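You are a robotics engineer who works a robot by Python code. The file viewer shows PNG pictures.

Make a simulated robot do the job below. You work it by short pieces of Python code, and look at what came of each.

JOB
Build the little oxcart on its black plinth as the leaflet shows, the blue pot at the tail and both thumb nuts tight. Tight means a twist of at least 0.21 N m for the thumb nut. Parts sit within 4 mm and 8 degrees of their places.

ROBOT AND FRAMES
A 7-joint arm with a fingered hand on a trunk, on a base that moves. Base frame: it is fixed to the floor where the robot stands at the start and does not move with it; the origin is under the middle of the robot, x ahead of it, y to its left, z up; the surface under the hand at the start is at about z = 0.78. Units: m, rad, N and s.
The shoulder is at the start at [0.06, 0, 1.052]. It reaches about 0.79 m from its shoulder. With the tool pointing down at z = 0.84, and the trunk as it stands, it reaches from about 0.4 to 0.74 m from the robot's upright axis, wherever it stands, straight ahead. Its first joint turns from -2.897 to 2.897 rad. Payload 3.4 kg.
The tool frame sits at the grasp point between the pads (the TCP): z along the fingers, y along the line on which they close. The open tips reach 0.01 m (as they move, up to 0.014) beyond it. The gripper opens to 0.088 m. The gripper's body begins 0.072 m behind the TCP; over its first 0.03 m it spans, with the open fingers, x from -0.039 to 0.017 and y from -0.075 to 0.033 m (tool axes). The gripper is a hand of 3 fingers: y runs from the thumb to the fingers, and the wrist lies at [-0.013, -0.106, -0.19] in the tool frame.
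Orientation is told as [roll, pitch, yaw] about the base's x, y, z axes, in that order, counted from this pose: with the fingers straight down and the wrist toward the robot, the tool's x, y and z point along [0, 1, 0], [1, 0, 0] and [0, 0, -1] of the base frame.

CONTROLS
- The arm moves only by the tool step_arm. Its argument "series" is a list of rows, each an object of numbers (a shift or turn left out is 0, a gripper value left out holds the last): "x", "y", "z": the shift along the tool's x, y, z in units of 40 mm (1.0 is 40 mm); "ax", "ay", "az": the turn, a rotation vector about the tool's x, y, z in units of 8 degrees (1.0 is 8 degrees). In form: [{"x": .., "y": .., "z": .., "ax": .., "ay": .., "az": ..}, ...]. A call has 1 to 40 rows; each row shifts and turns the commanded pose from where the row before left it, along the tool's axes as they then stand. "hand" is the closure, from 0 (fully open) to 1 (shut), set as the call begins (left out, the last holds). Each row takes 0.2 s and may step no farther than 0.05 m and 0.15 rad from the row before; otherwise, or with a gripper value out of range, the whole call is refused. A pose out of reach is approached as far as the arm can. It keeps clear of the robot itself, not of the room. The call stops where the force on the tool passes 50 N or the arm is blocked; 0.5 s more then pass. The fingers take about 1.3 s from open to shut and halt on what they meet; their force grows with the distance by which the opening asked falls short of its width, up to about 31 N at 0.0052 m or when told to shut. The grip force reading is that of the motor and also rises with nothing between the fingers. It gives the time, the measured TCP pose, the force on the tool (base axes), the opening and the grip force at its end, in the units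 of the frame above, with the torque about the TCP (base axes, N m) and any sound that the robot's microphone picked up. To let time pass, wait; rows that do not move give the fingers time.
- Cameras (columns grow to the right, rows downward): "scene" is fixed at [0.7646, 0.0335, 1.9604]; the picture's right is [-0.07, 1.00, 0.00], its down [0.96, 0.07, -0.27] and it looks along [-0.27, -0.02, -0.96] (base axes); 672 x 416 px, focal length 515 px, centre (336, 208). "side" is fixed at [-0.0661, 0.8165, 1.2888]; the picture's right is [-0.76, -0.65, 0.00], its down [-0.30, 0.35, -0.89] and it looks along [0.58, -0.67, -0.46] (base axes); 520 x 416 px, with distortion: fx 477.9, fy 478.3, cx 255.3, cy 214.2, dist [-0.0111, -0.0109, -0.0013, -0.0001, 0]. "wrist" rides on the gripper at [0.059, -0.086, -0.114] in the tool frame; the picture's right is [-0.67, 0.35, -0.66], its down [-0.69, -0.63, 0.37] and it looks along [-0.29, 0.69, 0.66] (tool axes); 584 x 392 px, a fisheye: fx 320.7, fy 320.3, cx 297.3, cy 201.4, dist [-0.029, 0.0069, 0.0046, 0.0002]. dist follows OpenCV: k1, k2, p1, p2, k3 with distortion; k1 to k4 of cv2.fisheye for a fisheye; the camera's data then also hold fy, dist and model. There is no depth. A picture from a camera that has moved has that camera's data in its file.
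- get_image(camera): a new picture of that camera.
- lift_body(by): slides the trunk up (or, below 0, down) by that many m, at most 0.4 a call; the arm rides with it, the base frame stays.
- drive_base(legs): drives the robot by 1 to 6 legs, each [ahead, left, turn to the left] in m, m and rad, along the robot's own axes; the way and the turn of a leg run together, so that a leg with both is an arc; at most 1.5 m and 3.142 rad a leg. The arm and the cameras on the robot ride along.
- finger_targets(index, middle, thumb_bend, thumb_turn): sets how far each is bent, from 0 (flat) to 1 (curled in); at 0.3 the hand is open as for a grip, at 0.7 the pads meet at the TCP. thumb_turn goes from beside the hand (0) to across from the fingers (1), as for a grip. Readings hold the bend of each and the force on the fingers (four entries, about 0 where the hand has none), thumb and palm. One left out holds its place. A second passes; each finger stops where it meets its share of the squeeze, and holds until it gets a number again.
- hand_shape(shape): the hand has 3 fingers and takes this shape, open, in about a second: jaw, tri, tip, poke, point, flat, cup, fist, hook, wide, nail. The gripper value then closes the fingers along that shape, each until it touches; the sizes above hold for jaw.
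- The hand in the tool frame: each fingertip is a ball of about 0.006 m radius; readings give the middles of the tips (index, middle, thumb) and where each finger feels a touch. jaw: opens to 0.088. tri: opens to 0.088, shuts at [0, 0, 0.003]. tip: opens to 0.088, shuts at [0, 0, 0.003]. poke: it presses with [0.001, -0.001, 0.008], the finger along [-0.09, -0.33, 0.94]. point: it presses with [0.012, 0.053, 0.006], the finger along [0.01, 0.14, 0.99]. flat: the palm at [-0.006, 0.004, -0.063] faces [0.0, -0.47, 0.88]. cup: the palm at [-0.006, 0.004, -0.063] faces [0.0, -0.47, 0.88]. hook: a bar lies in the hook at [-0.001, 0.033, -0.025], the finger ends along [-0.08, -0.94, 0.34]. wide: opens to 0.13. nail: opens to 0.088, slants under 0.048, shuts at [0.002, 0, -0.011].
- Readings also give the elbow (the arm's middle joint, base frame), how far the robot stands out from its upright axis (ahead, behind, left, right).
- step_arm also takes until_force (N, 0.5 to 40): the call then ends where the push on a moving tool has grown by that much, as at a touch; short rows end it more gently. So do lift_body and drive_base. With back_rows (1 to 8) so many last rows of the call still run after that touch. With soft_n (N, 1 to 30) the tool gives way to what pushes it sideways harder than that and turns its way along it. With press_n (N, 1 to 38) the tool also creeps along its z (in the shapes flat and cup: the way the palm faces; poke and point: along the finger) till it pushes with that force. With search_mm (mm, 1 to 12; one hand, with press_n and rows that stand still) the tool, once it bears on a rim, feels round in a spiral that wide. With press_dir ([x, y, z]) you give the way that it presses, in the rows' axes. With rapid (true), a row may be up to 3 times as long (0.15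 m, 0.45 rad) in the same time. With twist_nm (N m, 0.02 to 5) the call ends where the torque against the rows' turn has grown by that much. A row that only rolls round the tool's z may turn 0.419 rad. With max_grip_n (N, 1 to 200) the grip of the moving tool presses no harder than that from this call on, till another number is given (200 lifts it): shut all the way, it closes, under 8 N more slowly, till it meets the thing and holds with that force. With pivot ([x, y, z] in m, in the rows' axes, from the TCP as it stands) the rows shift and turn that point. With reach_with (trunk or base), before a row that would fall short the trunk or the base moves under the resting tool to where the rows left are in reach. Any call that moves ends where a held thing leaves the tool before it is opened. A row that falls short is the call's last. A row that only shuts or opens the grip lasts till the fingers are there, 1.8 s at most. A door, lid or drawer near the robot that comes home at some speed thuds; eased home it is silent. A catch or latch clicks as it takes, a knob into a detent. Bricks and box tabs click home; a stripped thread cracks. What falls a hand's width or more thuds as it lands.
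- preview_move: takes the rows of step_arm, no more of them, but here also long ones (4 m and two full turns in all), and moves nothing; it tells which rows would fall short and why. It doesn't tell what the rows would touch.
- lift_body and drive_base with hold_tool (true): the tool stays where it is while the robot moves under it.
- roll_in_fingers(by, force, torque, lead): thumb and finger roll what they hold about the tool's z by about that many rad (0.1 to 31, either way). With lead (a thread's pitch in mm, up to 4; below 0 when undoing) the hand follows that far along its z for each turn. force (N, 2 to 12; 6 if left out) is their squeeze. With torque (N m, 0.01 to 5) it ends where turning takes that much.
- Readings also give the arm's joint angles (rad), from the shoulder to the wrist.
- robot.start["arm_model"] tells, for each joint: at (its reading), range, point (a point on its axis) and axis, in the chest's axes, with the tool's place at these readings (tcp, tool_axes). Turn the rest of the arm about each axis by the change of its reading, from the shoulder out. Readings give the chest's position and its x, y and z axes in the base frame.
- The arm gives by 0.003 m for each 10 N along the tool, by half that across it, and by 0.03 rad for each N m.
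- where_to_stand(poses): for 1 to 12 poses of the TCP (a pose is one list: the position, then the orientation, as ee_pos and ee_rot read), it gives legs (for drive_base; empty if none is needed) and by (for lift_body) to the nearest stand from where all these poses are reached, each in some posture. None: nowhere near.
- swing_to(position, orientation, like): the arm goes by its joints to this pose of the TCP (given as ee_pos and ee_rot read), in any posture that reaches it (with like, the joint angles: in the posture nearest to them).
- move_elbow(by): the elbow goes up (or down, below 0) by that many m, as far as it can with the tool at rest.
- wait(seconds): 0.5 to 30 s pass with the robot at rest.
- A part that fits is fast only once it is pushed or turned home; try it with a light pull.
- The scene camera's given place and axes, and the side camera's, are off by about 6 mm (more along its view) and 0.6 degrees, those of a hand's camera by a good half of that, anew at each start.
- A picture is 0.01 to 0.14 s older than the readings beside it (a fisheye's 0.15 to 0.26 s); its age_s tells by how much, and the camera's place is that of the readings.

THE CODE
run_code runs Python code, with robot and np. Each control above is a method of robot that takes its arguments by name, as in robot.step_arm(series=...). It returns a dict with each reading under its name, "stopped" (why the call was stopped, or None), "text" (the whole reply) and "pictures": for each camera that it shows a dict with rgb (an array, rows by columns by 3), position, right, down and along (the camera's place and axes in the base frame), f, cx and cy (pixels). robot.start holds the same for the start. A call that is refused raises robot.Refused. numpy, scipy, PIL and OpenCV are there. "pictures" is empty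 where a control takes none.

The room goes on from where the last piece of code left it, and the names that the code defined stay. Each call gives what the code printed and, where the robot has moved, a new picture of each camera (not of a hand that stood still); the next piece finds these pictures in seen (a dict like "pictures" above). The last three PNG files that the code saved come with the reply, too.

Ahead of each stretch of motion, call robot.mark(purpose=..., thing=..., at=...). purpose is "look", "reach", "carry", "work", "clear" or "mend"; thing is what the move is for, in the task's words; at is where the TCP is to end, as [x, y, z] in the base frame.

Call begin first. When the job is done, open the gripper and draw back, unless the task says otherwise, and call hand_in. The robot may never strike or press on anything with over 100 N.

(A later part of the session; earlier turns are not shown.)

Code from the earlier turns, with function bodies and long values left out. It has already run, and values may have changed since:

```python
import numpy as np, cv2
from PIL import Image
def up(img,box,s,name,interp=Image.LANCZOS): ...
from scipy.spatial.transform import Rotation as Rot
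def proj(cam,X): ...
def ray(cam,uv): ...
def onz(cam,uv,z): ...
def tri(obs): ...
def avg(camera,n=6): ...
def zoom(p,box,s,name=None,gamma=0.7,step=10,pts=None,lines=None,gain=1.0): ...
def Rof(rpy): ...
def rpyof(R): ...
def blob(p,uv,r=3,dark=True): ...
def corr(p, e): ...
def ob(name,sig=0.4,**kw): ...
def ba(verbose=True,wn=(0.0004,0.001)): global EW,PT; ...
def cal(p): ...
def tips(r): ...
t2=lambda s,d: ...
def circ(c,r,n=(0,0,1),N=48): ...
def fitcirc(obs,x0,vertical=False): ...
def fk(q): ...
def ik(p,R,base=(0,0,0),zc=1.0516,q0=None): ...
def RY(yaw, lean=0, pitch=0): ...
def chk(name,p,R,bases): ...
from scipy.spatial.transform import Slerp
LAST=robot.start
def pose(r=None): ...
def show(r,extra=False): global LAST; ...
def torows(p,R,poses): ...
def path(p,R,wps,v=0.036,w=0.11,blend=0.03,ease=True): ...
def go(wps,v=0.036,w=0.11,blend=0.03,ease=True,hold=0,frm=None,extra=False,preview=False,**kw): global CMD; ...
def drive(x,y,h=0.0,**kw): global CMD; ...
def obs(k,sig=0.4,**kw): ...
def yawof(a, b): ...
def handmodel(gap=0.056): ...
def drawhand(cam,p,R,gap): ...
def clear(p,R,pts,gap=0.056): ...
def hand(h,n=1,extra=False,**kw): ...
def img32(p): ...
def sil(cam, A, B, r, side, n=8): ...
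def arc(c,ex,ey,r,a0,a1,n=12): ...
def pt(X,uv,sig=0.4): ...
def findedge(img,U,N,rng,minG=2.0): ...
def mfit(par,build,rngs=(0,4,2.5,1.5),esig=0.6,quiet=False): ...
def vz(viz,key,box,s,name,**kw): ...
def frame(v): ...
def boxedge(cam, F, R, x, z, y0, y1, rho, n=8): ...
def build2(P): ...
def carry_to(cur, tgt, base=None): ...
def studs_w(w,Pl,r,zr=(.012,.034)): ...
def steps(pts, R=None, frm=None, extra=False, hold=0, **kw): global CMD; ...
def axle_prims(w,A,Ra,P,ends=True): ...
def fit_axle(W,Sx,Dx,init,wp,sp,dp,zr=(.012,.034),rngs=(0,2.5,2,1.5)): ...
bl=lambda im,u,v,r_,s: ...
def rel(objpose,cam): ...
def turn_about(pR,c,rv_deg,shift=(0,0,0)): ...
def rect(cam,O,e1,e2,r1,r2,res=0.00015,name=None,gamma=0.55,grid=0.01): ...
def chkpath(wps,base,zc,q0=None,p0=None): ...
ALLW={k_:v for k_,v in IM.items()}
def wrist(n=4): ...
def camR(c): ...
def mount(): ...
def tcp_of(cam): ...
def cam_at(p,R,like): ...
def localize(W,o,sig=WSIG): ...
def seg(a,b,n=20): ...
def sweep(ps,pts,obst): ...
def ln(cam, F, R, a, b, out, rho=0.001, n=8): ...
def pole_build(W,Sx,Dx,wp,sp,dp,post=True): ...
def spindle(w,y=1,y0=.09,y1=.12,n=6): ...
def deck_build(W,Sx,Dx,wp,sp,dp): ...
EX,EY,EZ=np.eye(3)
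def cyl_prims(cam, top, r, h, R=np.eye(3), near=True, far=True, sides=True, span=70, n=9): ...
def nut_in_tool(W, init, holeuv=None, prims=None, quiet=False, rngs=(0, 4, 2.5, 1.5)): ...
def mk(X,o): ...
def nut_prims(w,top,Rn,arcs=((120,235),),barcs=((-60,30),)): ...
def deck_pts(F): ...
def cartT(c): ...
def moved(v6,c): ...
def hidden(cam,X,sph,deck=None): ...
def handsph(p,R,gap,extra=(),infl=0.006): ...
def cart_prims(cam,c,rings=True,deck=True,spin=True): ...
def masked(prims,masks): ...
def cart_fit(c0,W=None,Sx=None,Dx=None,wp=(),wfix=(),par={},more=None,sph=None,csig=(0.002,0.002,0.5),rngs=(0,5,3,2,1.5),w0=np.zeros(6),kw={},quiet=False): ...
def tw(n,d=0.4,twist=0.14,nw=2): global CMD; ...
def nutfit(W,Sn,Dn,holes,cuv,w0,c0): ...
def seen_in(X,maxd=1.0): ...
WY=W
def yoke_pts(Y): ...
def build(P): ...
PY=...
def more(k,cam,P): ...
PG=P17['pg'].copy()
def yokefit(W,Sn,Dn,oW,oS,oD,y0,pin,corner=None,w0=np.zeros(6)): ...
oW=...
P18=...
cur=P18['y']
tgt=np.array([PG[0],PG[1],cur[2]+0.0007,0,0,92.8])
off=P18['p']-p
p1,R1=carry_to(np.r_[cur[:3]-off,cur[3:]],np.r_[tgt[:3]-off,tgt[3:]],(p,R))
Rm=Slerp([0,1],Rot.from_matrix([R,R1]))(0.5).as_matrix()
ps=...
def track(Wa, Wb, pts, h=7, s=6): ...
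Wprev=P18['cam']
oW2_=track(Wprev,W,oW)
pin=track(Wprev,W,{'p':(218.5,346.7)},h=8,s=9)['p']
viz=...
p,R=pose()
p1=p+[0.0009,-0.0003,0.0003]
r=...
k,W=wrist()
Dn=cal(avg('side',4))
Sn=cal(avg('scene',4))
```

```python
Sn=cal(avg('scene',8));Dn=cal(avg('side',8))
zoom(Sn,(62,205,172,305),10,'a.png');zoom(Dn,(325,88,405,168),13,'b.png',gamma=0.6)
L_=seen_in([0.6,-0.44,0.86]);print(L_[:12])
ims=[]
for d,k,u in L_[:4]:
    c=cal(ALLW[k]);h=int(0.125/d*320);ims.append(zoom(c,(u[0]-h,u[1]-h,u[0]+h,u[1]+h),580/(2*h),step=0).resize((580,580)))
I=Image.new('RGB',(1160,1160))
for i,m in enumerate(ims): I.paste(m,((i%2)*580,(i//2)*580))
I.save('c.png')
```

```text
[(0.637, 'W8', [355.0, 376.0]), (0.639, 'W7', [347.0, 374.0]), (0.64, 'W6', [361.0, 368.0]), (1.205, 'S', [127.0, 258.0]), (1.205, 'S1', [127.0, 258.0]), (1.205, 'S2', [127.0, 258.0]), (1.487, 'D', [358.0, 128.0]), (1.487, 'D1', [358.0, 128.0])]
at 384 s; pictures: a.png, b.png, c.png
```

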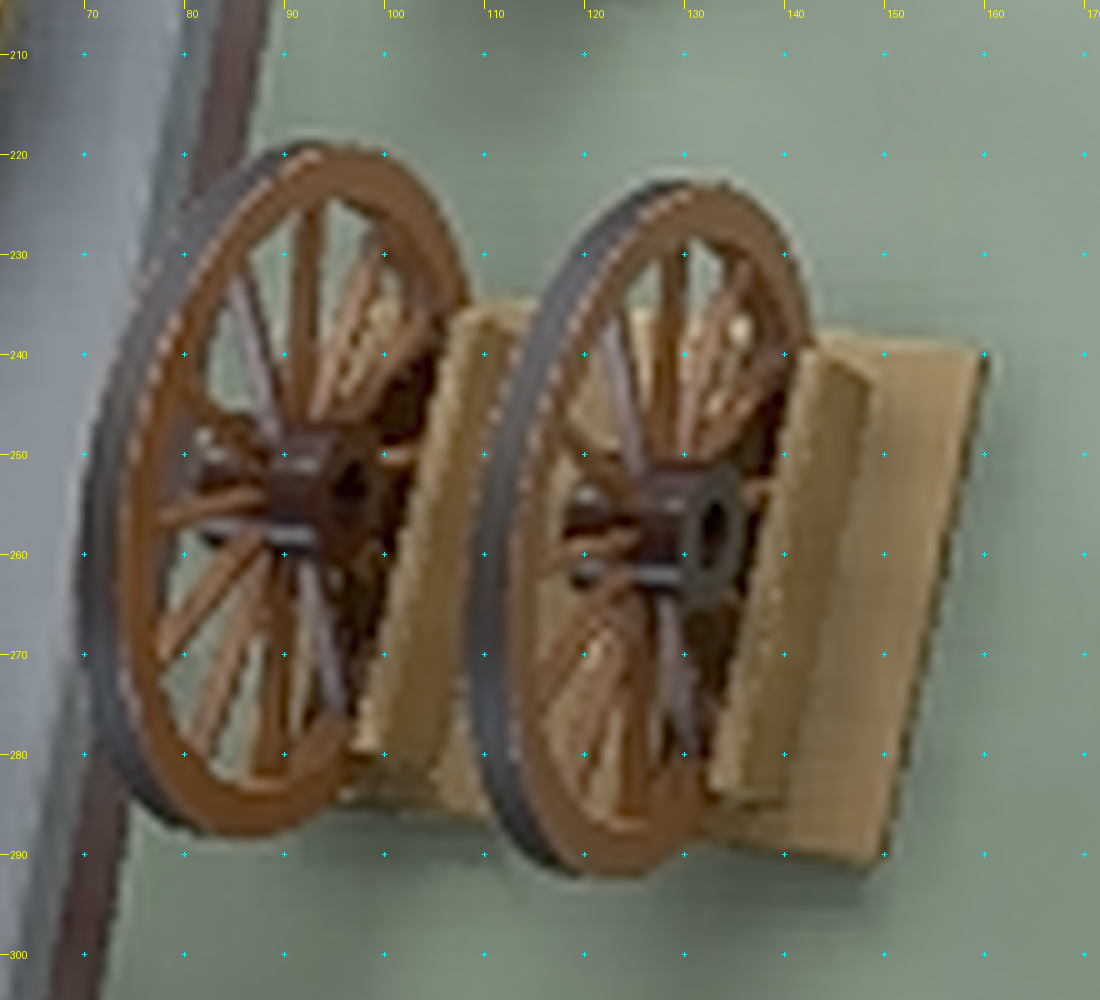

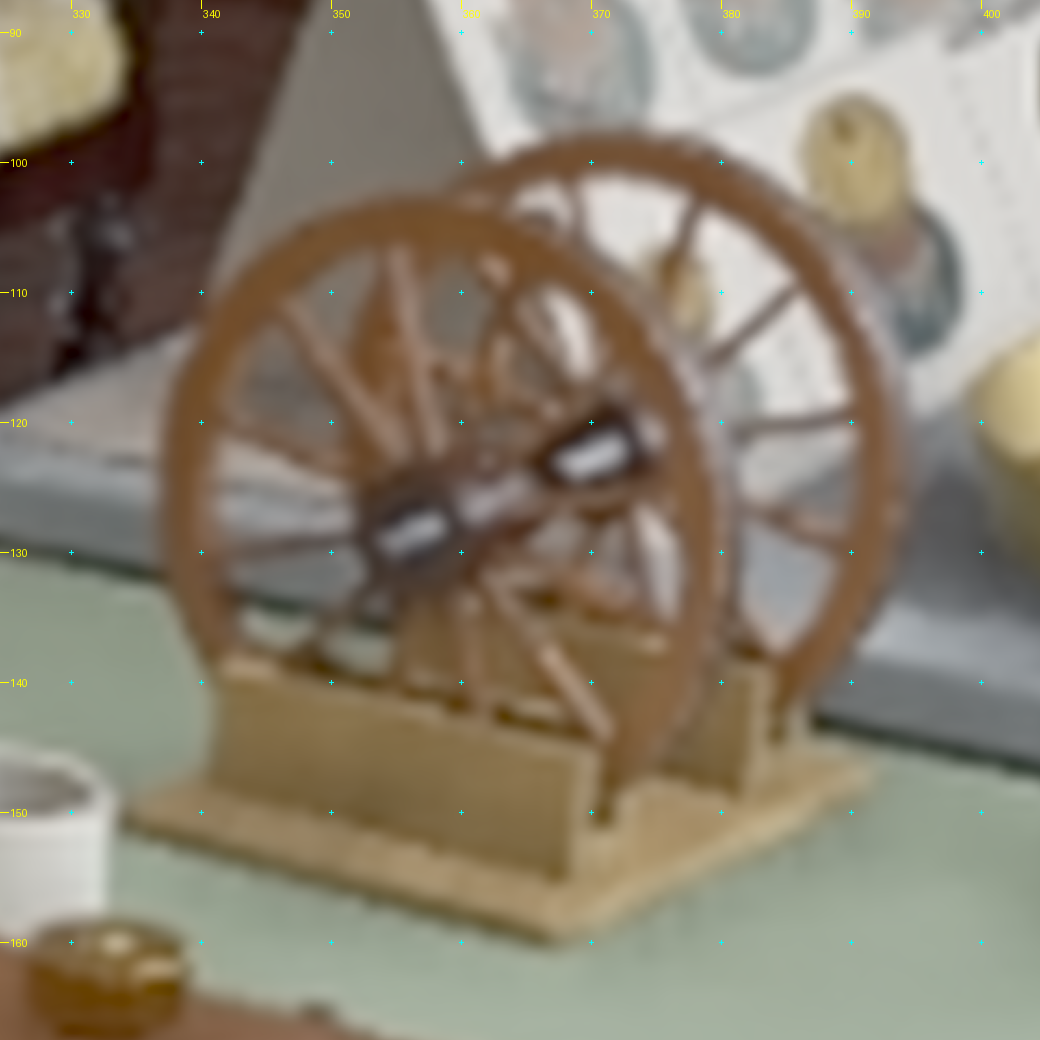

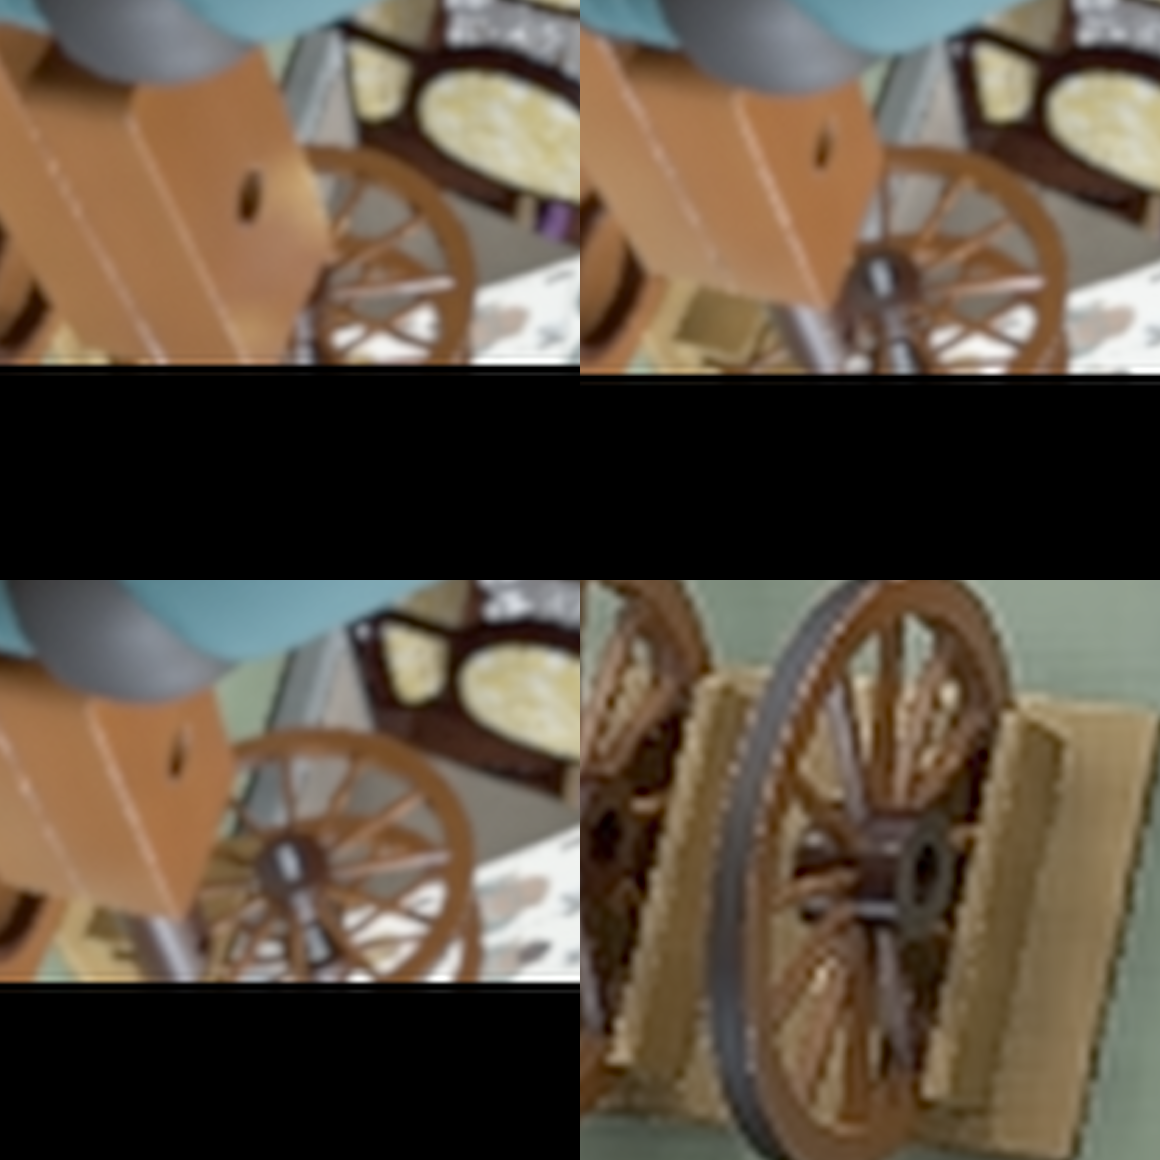

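```python
def wheelframe(v):
    # v: centre x,y,z, heading of the axis (deg), rise of the axis (deg)
    h,e=np.radians(v[3:5]);n=np.array([np.cos(h)*np.cos(e),np.sin(h)*np.cos(e),np.sin(e)]);a=np.cross(n,EZ);a/=np.linalg.norm(a);b=np.cross(a,n)
    return np.array(v[:3],float),a,b,n
WD=dict(R=0.075,Ri=0.063,t=0.005,hr=0.015,hl=0.017,br=0.0078)
def wheel_prims(cam,v,D,outer=True,inner=True,hub=True,n=40):
    c,a,b,nn=wheelframe(v);s=np.sign((cam['position']-c)@nn);o=[]
    def ring(r,half,out,m):
        t=np.linspace(0,2*np.pi,m,endpoint=False);rad=np.outer(np.cos(t),a)+np.outer(np.sin(t),b);tan=-np.outer(np.sin(t),a)+np.outer(np.cos(t),b)
        X=c+r*rad;vis=((cam['position']-X)*rad).sum(1)*out>0
        return ('e',X+np.where(vis,-s,s)[:,None]*half*nn,tan)
    if outer: o.append(ring(D['R'],D['t'],1,n))
    if inner: o.append(ring(D['Ri'],D['t'],-1,n))
    if hub: o.append(('e',)+tuple(arc(c+s*D['hl']*nn,a,b,D['br'],0,330,12)[1:]))
    return o
def wmask(cam,pr,zmin,extra=None):
    return [(p[1][:,2]>zmin)&(np.ones(len(p[1]),bool) if extra is None else ~hidden(cam,p[1],extra)) for p in pr]
v1=np.array([0.6006,-0.443,0.860,88,0]);v2=np.array([0.5963,-0.524,0.860,88,0])
mS1=wmask(Sn,wheel_prims(Sn,v1,WD),0.835);mS2=wmask(Sn,wheel_prims(Sn,v2,WD),0.835);mD1=wmask(Dn,wheel_prims(Dn,v1,WD),0.835)
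mD2=[m&(p[1][:,0]<0.61) for m,p in zip(wmask(Dn,wheel_prims(Dn,v2,WD),0.835),wheel_prims(Dn,v2,WD))];mD2[2][:]=False;mD1[2][:]=False
wy=corr(WY,PY['w']);sphY=handsph(*tcp_of(wy),0.039);mW1=wmask(wy,wheel_prims(wy,v1,WD),0.835,sphY)
def build(P):
    D={**WD,**{k:P[k] for k in ('R','Ri','t','hl','br')}}
    hubc=lambda v:wheelframe(v)[0]+D['hl']*wheelframe(v)[3]
    return [('S',Sn,masked(wheel_prims(Sn,P['v1'],D),mS1)+masked(wheel_prims(Sn,P['v2'],D),mS2)+[pt(hubc(P['v1']),(132.8,257.6),0.5),pt(hubc(P['v2']),(96.6,252.9),0.5)]),('D',Dn,masked(wheel_prims(Dn,P['v1'],D),mD1)+masked(wheel_prims(Dn,P['v2'],D),mD2)),('W',wy,masked(wheel_prims(wy,P['v1'],D),mW1))]
sg=[.003,.003,.003,2,2]
PW,viz=mfit(dict(v1=(v1,sg),v2=(v2,sg),R=(0.075,0.002),Ri=(0.063,0.002),t=(0.005,0.001),hl=(0.017,0.002),br=(0.0078,0.0005)),build,rngs=(3,2,1.5,1.2))
vz(viz,'S',(62,205,172,305),10,'a.png');vz(viz,'D',(325,88,405,168),13,'b.png');vz(viz,'W',(380,60,540,210),7,'c.png')
B=(0.0764,-0.1223,0);q0=np.array(LAST['joint angles'])
for yl in (-88,92):
    print(yl)
    chkpath([((0.6,-0.443,0.93),RY(-92)),((0.6,-0.443,1.0),RY(-92)),((0.55,-0.2,1.09),RY((yl-92)/2)),((0.45,0.05,1.1),RY(yl)),((0.427,0.17,1.05),RY(yl)),((0.427,0.17,0.946),RY(yl)),((0.429,0.105,0.946),RY(yl))],B,1.052,q0)
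chkpath([((0.596,-0.524,0.93),RY(-92)),((0.596,-0.524,0.99),RY(-92)),((0.44,-0.15,0.946),RY(-88)),((0.44,-0.08,0.946),RY(-88))],B,1.052,q0)
```

```text
S [-0.1, 0.02, 0.1, -0.01, -0.02, 0.04, [-0.0, 0.8], [-0.1, 1.3]]
D [0.03, -0.13, 0.29, -0.01]
W [-0.17, -0.31]
  v1 [ 0.5996 -0.4411  0.8602 88.2226 -0.1494] +- [0.0002 0.0004 0.0003 0.2885 0.4255]
  v2 [ 0.5962 -0.5211  0.8605 87.6674 -0.2311] +- [0.0003 0.0005 0.0007 0.3589 0.514 ]
  R 0.0749 +- 0.0002
  Ri 0.0634 +- 0.0002
  t 0.0049 +- 0.0002
  hl 0.013 +- 0.0004
  br 0.0074 +- 0.0003
-88
[ 0.6   -0.443  0.93 ] [ 0.41  0.76 -0.05  1.23 -0.68  0.98  1.51] 0.0 0.0 elbow [ 0.32 -0.21  1.22]
[ 0.6   -0.443  1.   ] [ 0.44  0.69 -0.    1.13 -0.66  1.13  1.39] 0.0 0.0 elbow [ 0.31 -0.2   1.23]
[ 0.55 -0.2   1.09] [-0.06  0.22  0.01  1.53 -0.65  1.48  1.73] 0.0 0.0 elbow [ 0.23 -0.12  1.3 ]
[0.45 0.05 1.1 ] [-0.74  0.24  0.02  1.47 -0.5   1.86  2.25] 0.0 0.0 elbow [ 0.21 -0.06  1.3 ]
[0.427 0.17  1.05 ] [-0.97  0.58  0.01  1.14 -0.4   1.94  2.46] 0.0 0.0 elbow [0.23 0.02 1.25]
[0.427 0.17  0.946] [-0.97  0.66  0.    1.34 -0.37  1.67  2.57] 0.0 0.0 elbow [0.24 0.03 1.24]
[0.429 0.105 0.946] [-0.88  0.48 -0.    1.64 -0.41  1.54  2.54] 0.0 0.0 elbow [ 0.23 -0.01  1.27]
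92
[ 0.6   -0.443  0.93 ] [ 0.41  0.76 -0.05  1.23 -0.68  0.98  1.51] 0.0 0.0 elbow [ 0.32 -0.21  1.22]
[ 0.6   -0.443  1.   ] [ 0.44  0.69 -0.    1.13 -0.66  1.13  1.39] 0.0 0.0 elbow [ 0.31 -0.2   1.23]
[ 0.55 -0.2   1.09] [ 0.28 -0.1  -0.01  1.89  0.25  0.74 -0.42] 0.0 0.0 elbow [ 0.15 -0.13  1.31]
[0.45 0.05 1.1 ] [-0.19 -0.04  0.02  1.79  0.66  1.32 -1.55] 0.0 0.0 elbow [ 0.16 -0.12  1.31]
[0.427 0.17  1.05 ] [-0.54  0.08  0.01  1.83  0.67  1.   -1.36] 0.0 0.0 elbow [ 0.18 -0.09  1.31]
[0.427 0.17  0.946] [-0.55  0.23  0.    2.    0.86  0.76 -1.65] 0.0 0.0 elbow [ 0.22 -0.08  1.3 ]
[0.429 0.105 0.946] [-0.38  0.14 -0.01  2.12  0.86  0.85 -1.8 ] 0.0 0.0 elbow [ 0.2  -0.1   1.31]
[ 0.596 -0.524  0.93 ] [ 0.56  0.94 -0.05  0.92 -0.61  1.    1.29] 0.0 0.0 elbow [ 0.33 -0.25  1.18]
[ 0.596 -0.524  0.99 ] [ 0.58  0.9  -0.    0.8  -0.6   1.14  1.2 ] 0.0 0.0 elbow [ 0.33 -0.25  1.19]
[ 0.44  -0.15   0.946] [-0.24  0.02  0.03  2.26 -0.7   1.14  2.2 ] 0.0 0.0 elbow [ 0.17 -0.11  1.31]
[ 0.44  -0.08   0.946] [-0.47  0.11  0.01  2.16 -0.61  1.26  2.32] 0.0 0.0 elbow [ 0.19 -0.1   1.31]
at 384 s; pictures: a.png, b.png, c.png
```

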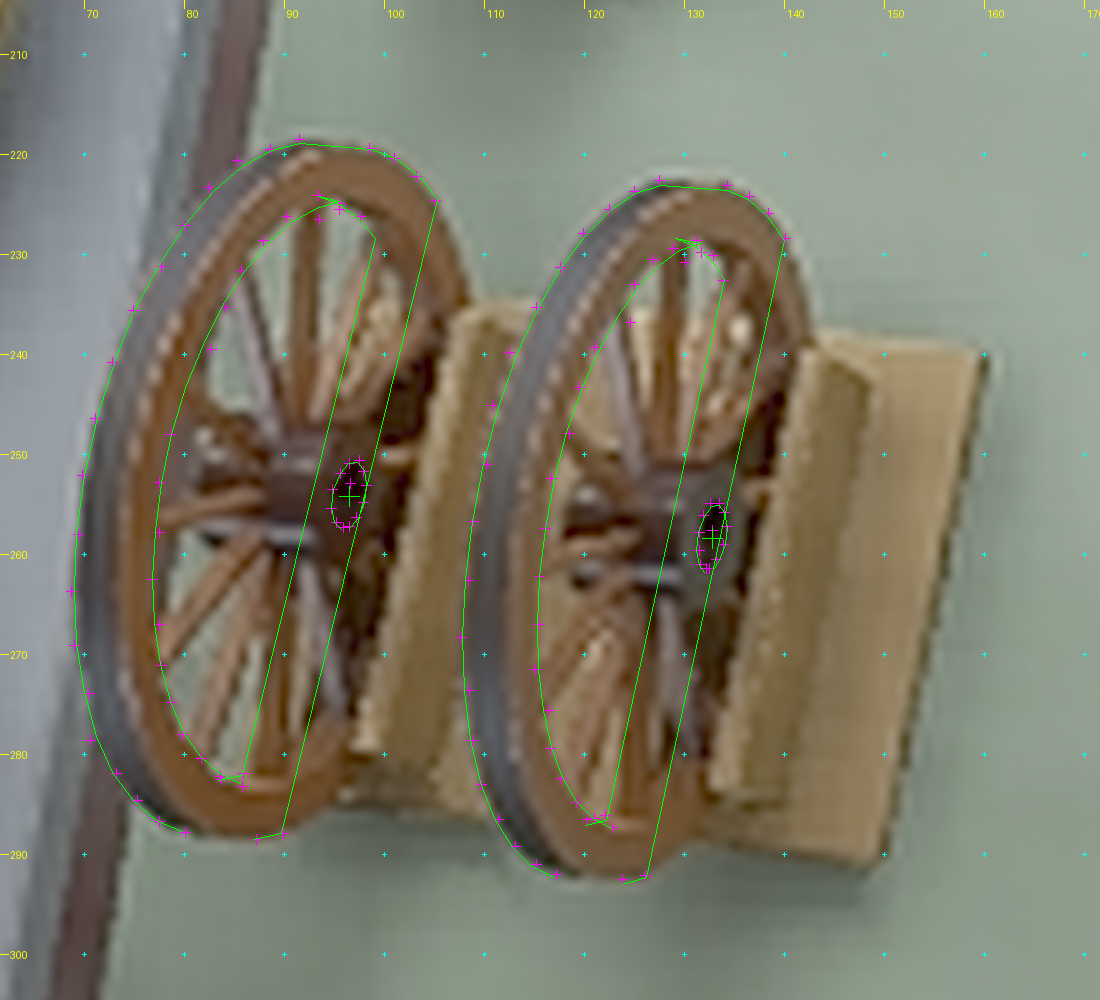

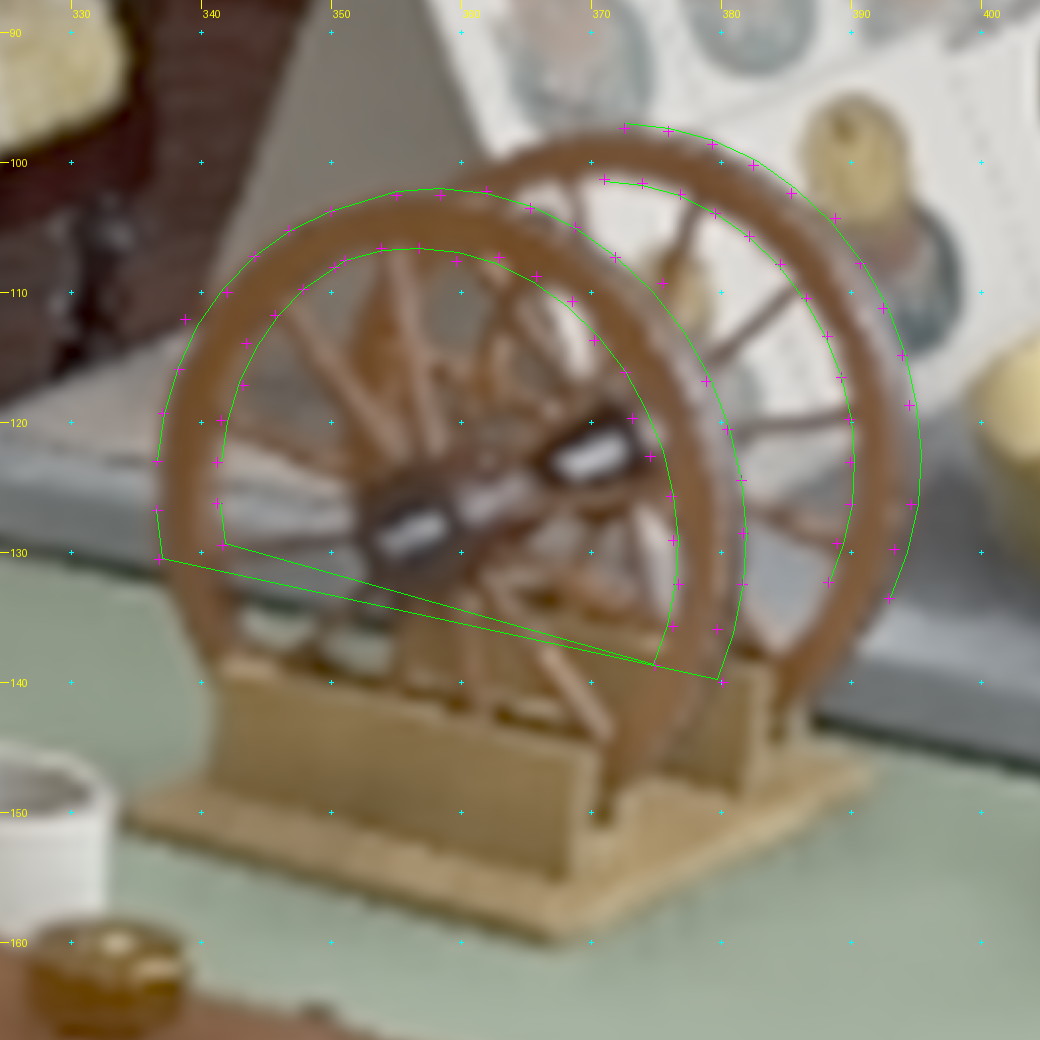

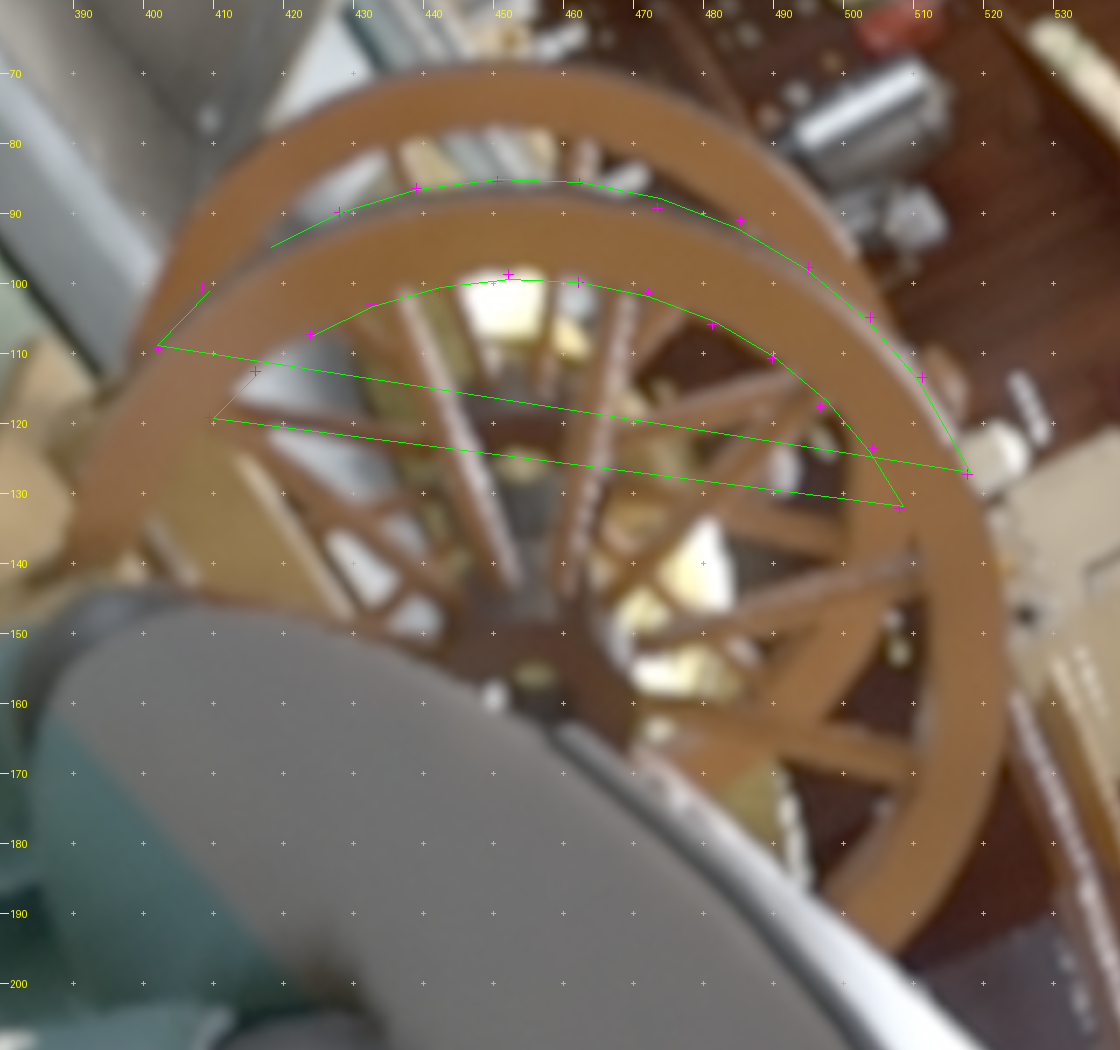

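```python
WD.update({k:float(PW[k]) for k in ('R','Ri','t','hl','br')});WD['hl']=0.0135
robot.mark(purpose='clear',thing='yoke',at=[0.639,0.02,0.98])
r=hand(0.66,n=1,max_grip_n=200)
r=show(robot.lift_body(by=0.08));CMD=None;print(r['chest position'])
k,W=wrist();Sn=cal(avg('scene',4));Dn=cal(avg('side',4))
zoom(W,(100,150,420,392),3.6,'a.png',gamma=0.5)
Rw=RY(-92);w1=PW['v1'][:3];hov=w1+0.0015*Rw[:,0]+np.array([-0.002,-0.001,0.072+0.024])
wps=[(np.array([0.615,-0.12,1.0]),RY(-25)),(np.array([0.6,-0.38,1.0]),RY(-85)),(hov+[0,0,0.025],Rw),(hov,Rw)]
go(wps,preview=True)
```

```text
t 385.4 stop None pos [0.6398, 0.0209, 0.8994] rpy [ 4.01 -0.8   7.39] F [-2.0, 0.0, 1.1] T [-0.01, -0.03, -0.04] gap 0.0288 grip 20.9 q [-0.23  0.34  0.02  1.73 -0.07  0.41  0.2 ]
t 386.7 stop the held thing left the tool; the commanded pose is now the measured one pos [0.6391, 0.0208, 0.9411] rpy [ 4.01 -0.8   7.39] F [0.0, 0.9, 0.3] T [0.03, 0.0, 0.01] gap 0.0295 grip 0.1 q [-0.22  0.35  0.03  1.74 -0.08  0.39  0.21]
  > stopped: the held thing left the tool; the commanded pose is now the measured one
[0.0787, -0.1205, 1.0182]
19 every row is in reach
fingertips at the last pose, as now bent (base frame): [[0.602, -0.463, 0.952], [0.587, -0.464, 0.953], [0.598, -0.421, 0.954]]
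at 387 s; pictures: scene, wrist, side, a.png
```

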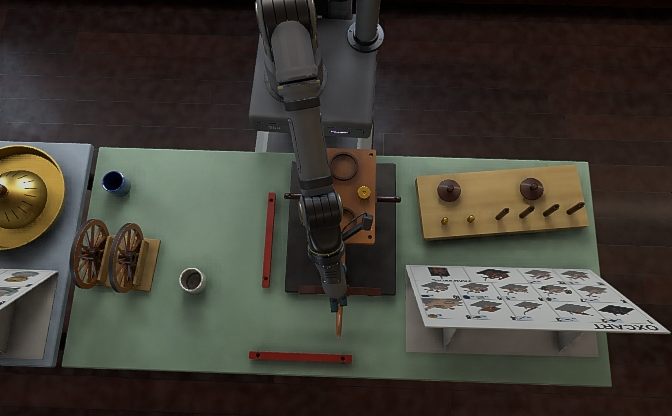

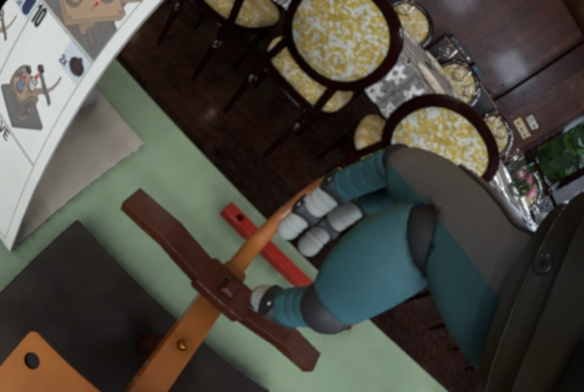

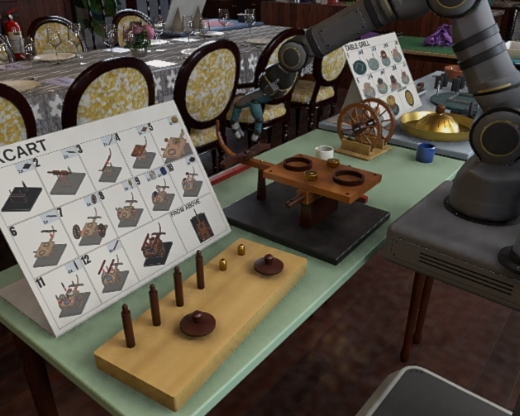

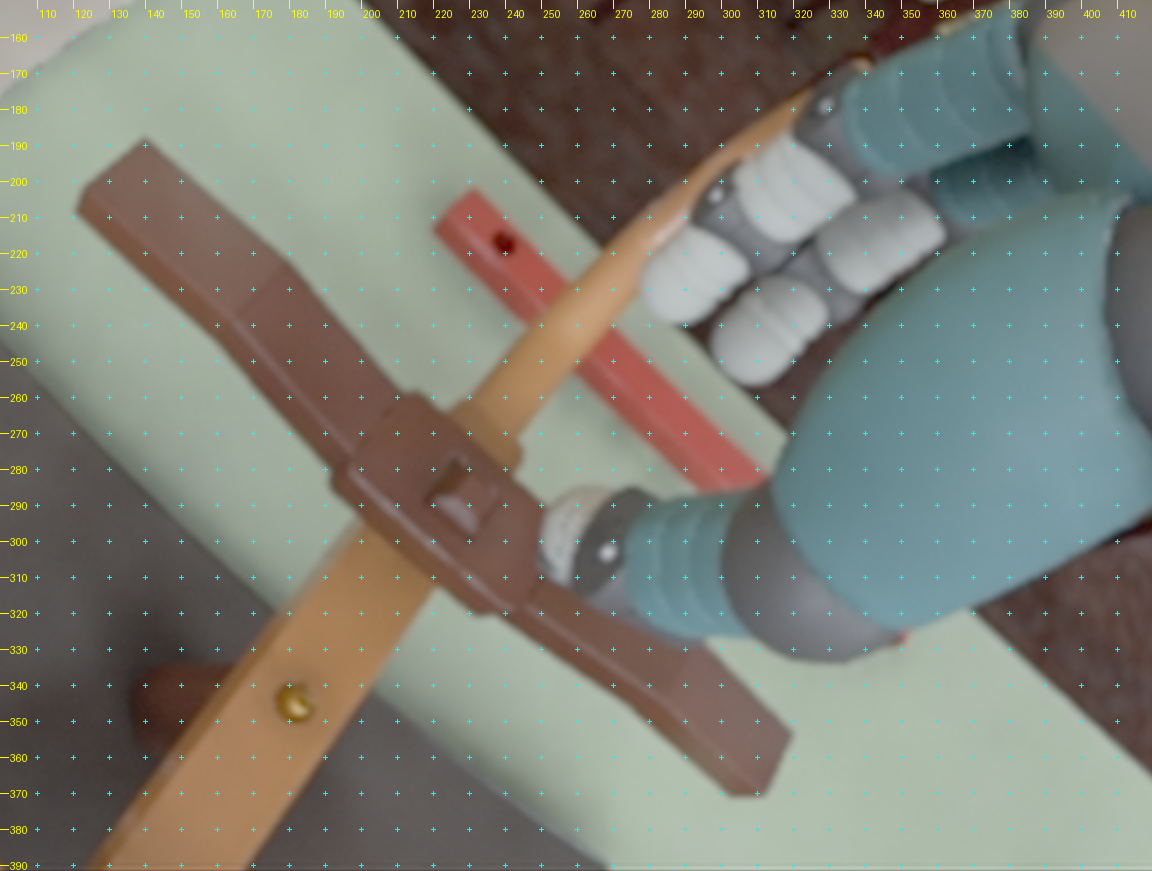

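```python
r=show(robot.lift_body(by=0.04));CMD=None;print(r['chest position'])
robot.mark(purpose='reach',thing='wheel',at=[0.599,-0.442,0.932])
r=go(wps,hold=2,w=0.13)
k,W=wrist();Sn=cal(avg('scene',4));Dn=cal(avg('side',4))
zoom(W,(0,0,584,392),2,'a.png',step=0)
zoom(Dn,(315,68,415,168),11,'b.png',gamma=0.6)
```

```text
t 388.0 stop None pos [0.638, 0.0191, 0.9816] rpy [ 4.01 -0.92  7.39] F [-0.7, 0.4, 0.2] T [-0.01, -0.03, 0.0] gap 0.0295 grip 0.1 q [-0.22  0.34  0.04  1.72 -0.08  0.42  0.2 ]
[0.0774, -0.1208, 1.0476]
t 391.9 stop None pos [0.5983, -0.4424, 0.9549] rpy [ -0.06   0.11 -92.13] F [-0.2, 0.3, -0.5] T [-0.01, -0.02, 0.0] gap 0.0295 grip 0.0 q [ 0.1   0.78 -0.57  1.21 -0.23  0.96  1.25]
  rows 19 err mm [-0.8 -0.2 -1.3] deg [ 0.12  0.05 -0.13]
at 392 s; pictures: scene, wrist, side, a.png, b.png
```

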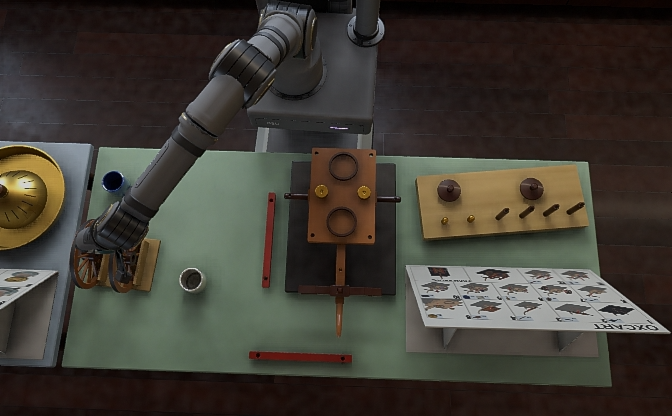

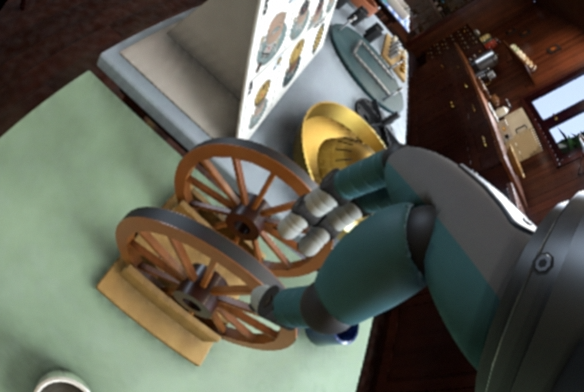

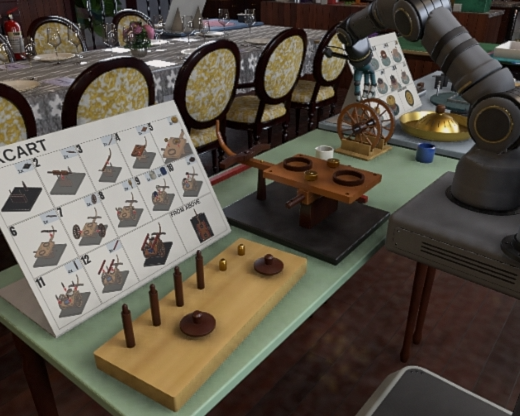

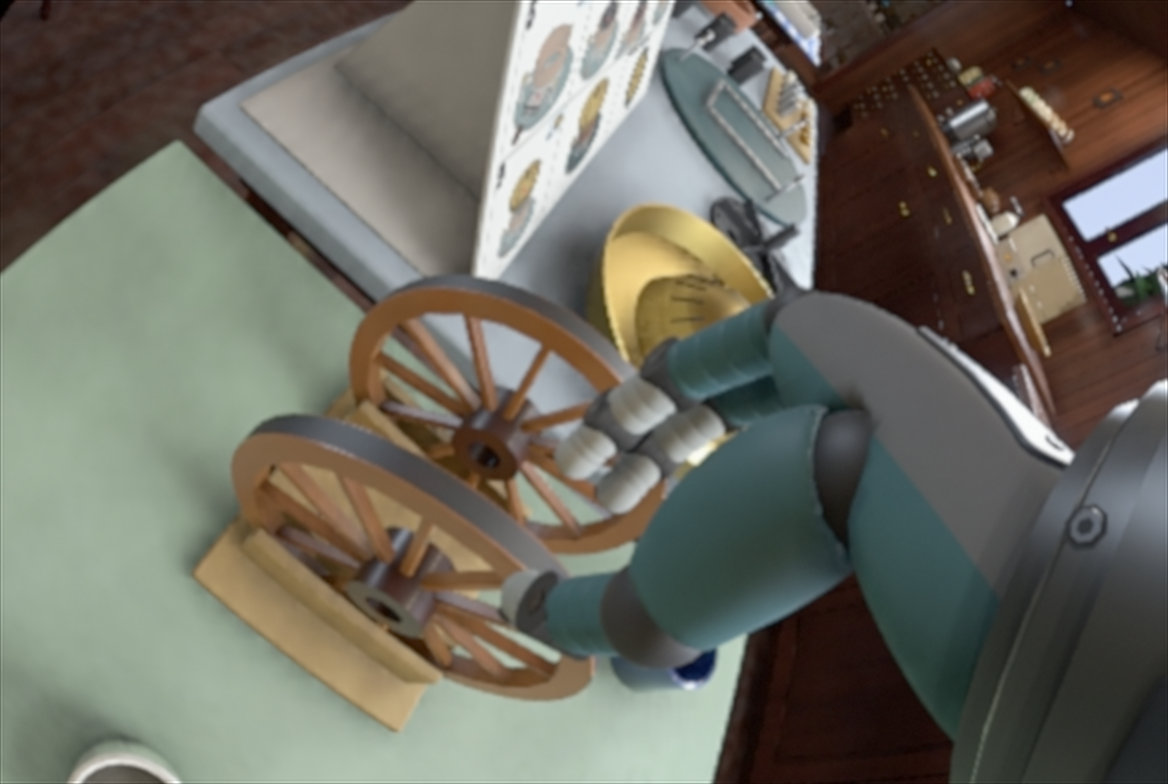

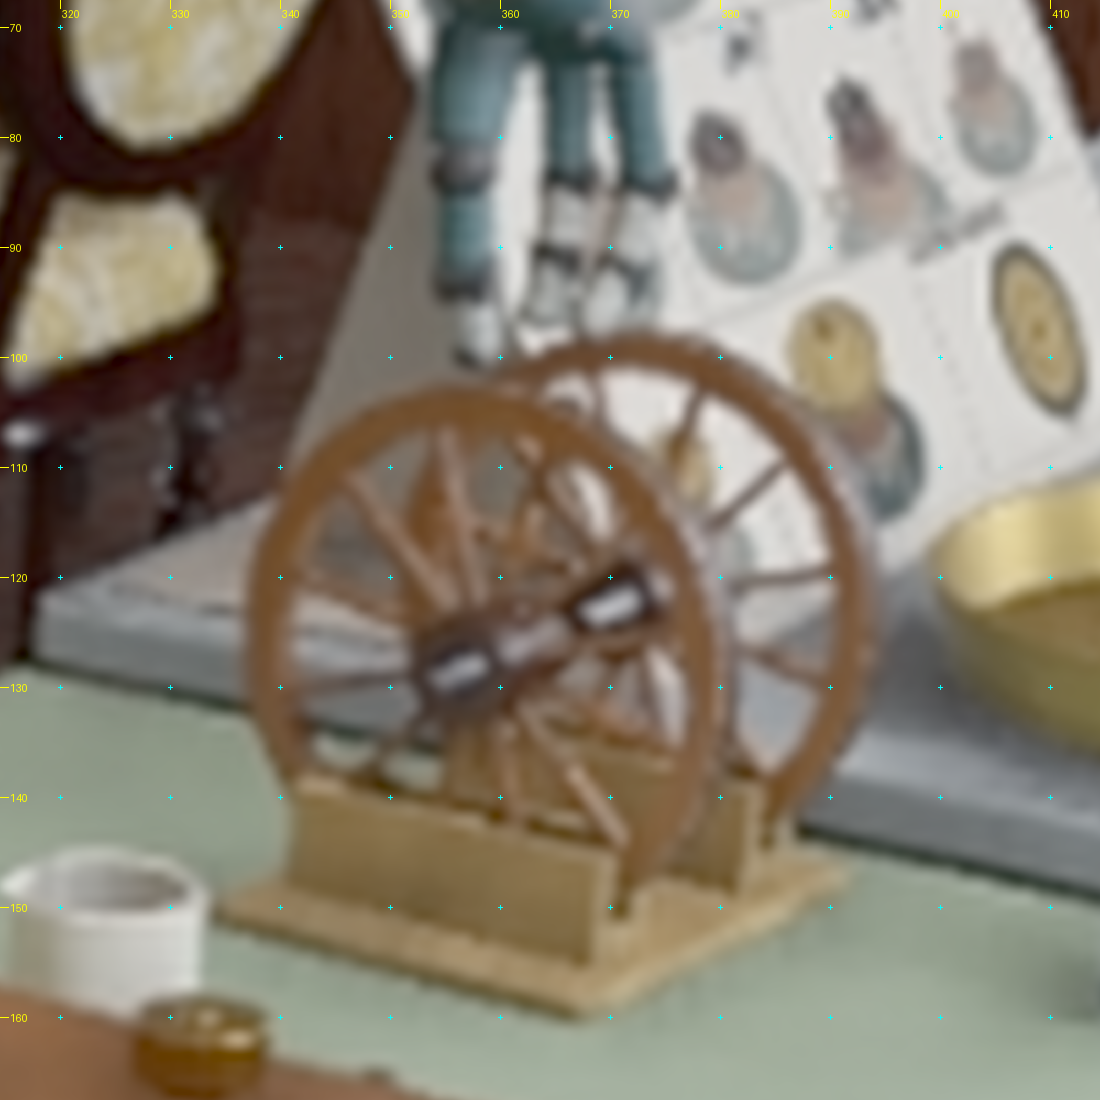

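```python
def wheel_prims2(cam,v,D,n=48):
    c,a,b,nn=wheelframe(v);s=np.sign((cam['position']-c)@nn);o=wheel_prims(cam,v,D,hub=False,n=n)
    def circ_(r,off,m):
        t=np.linspace(0,2*np.pi,m,endpoint=False);rad=np.outer(np.cos(t),a)+np.outer(np.sin(t),b);tan=-np.outer(np.sin(t),a)+np.outer(np.cos(t),b)
        return ('e',c+r*rad+off*nn,tan)
    o+=[circ_(D['br'],s*D['hl'],14),circ_(D['hr'],s*D['hl'],16)]
    return o
sph=handsph(*pose(),0.03,infl=0.002)
WD['hr']=0.015
m1=wmask(W,wheel_prims2(W,PW['v1'],WD),0.826,sph);m2=wmask(W,wheel_prims2(W,PW['v2'],WD),0.83,sph)
def build(P):
    D={**WD,**{k:P[k] for k in ('R','Ri','t','hl','br','hr')}};w=corr(W,P['w'])
    return [('W',w,masked(wheel_prims2(w,P['v1'],D),m1)+masked(wheel_prims2(w,P['v2'],D),m2)+[pt(PT['tab2'],(88.5,70),1.5),pt(wheelframe(P['v1'])[0]+D['hl']*wheelframe(P['v1'])[3],(192,305),1.0),pt(wheelframe(P['v2'])[0]+D['hl']*wheelframe(P['v2'])[3],(242.5,228),1.0)])]
sg=[.0004,.0005,.0004,0.4,0.5]
PW2,viz=mfit(dict(w=(np.zeros(6),[.003,.003,.003,.003,.003,.003]),v1=(PW['v1'],sg),v2=(PW['v2'],sg),R=(0.075,0.0002),Ri=(0.0634,0.0005),t=(0.005,0.0005),hl=(0.0135,0.001),br=(0.0074,0.0005),hr=(0.015,0.001)),build,rngs=(0,4,2.5,1.5))
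vz(viz,'W',(90,125,350,365),4.5,'a.png')
w=corr(W,PW2['w']);p,R=tcp_of(w);print(p,np.degrees(rpyof(R)),'vs cmd',p-CMD[0],'in tool',R.T@(PW2['v1'][:3]-p),R.T@wheelframe(PW2['v1'])[3])
```

```text
W [0.05, 0.07, 0.19, -0.29, 0.02, -0.14, -0.06, 0.3, [1.6, -0.6], [-0.7, -0.2], [-0.9, -0.8]]
  w [ 0.     -0.0016 -0.0015 -0.0003  0.0013  0.0023] +- [0.0007 0.0007 0.0008 0.0026 0.0027 0.0026]
  v1 [ 0.5992 -0.441   0.8602 87.9923  0.1072] +- [0.0003 0.0004 0.0004 0.1691 0.2111]
  v2 [ 0.5965 -0.5213  0.8605 87.8434 -0.1803] +- [0.0003 0.0004 0.0004 0.2626 0.2838]
  R 0.0749 +- 0.0002
  Ri 0.0635 +- 0.0002
  t 0.0048 +- 0.0001
  hl 0.0132 +- 0.0001
  br 0.0072 +- 0.0001
  hr 0.0159 +- 0.0001
[ 0.6004 -0.4411  0.9576] [ -0.1047   0.0551 -92.2857] vs cmd [0.0013 0.0011 0.0014] in tool [-0.0009  0.0001  0.0974] [-0.0049 -1.     -0.0009]
at 392 s; pictures: a.png
```

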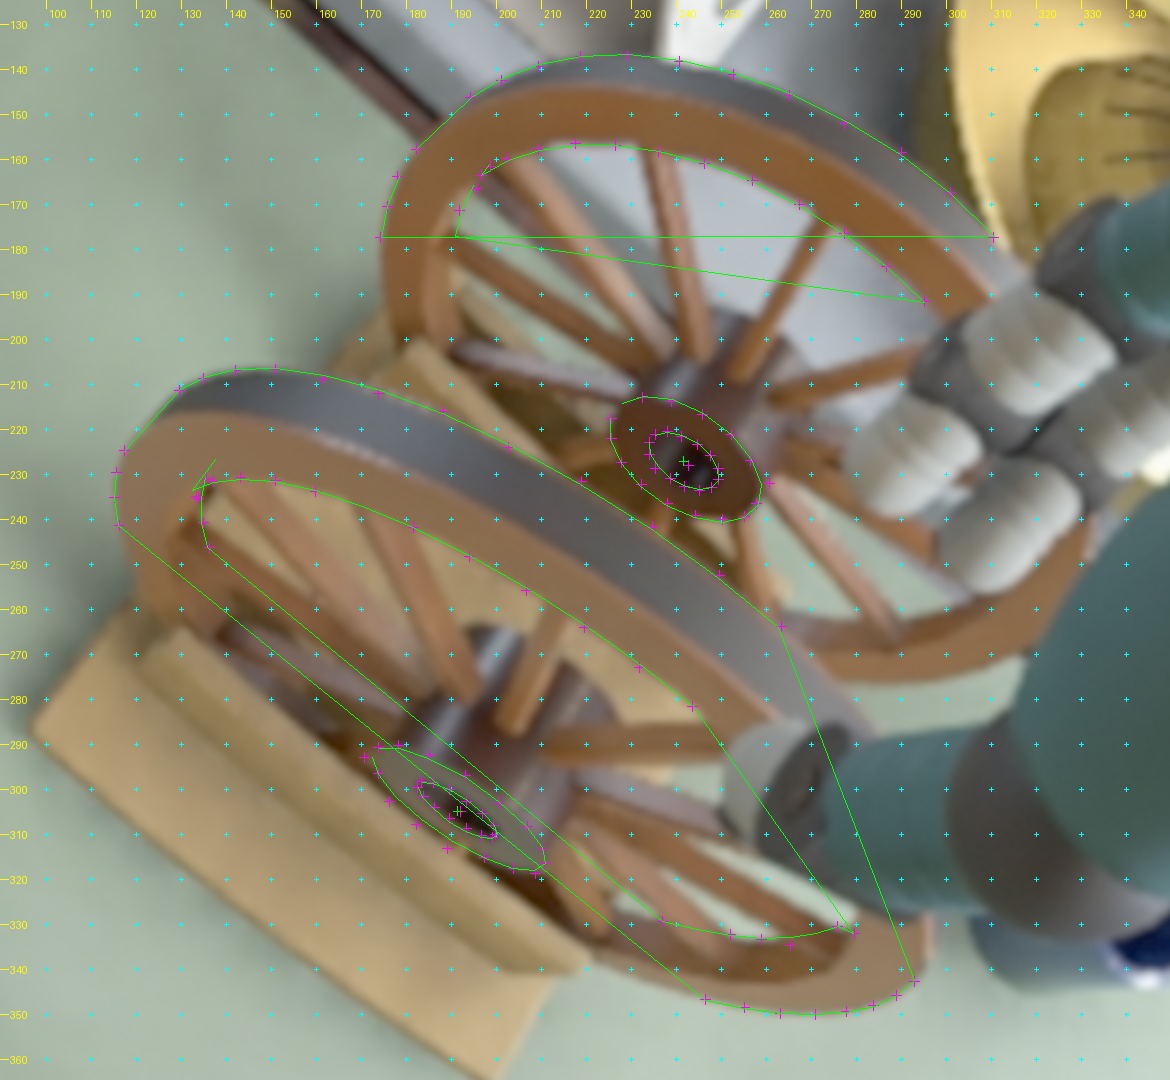

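```python
WD.update({k:float(PW2[k]) for k in ('R','Ri','t','hl','br','hr')})
p0,Rc=CMD;tg=p0+Rc@np.array([0.0006,0.0009,0.0252])
r=go([(tg,Rc)],v=0.009,until_force=3.5,hold=1)
if not r['stopped']:
    r=hand(1.0,n=2,max_grip_n=25);print(r['finger forces'],r['fingertips'],r['touch'],r.get('mean force'))
k,W=wrist()
zoom(W,(90,110,390,370),4,'a.png')
```

```text
t 393.5 stop None pos [0.6009, -0.4422, 0.9307] rpy [  0.     0.11 -92.02] F [0.3, 0.7, -1.0] T [0.01, -0.02, 0.0] gap 0.0295 grip 0.1 q [ 0.1   0.82 -0.56  1.23 -0.23  0.9   1.28]
  rows 6 err mm [ 1.2  0.9 -0.3] deg [ 0.11 -0.   -0.02]
t 395.3 stop None pos [0.6009, -0.4423, 0.9302] rpy [ -0.06   0.06 -92.13] F [-0.4, 0.3, -0.4] T [-0.02, -0.02, 0.01] gap 0.0056 grip 25.2 q [ 0.1   0.83 -0.56  1.23 -0.23  0.9   1.28]
[14.7, 6.7, 0.0, 0.0, 21.3, 0.0] [[0.0038, 0.0052, 0.0026], [-0.0091, 0.0061, 0.0028], [0.0, -0.0107, 0.0017]] [[0.0035, 0.0031, 0.0028], [-0.0093, 0.003, 0.0034], [0.0001, -0.007, 0.002]] [0.02, -0.09, 0.01]
at 395 s; pictures: scene, wrist, side, a.png
```

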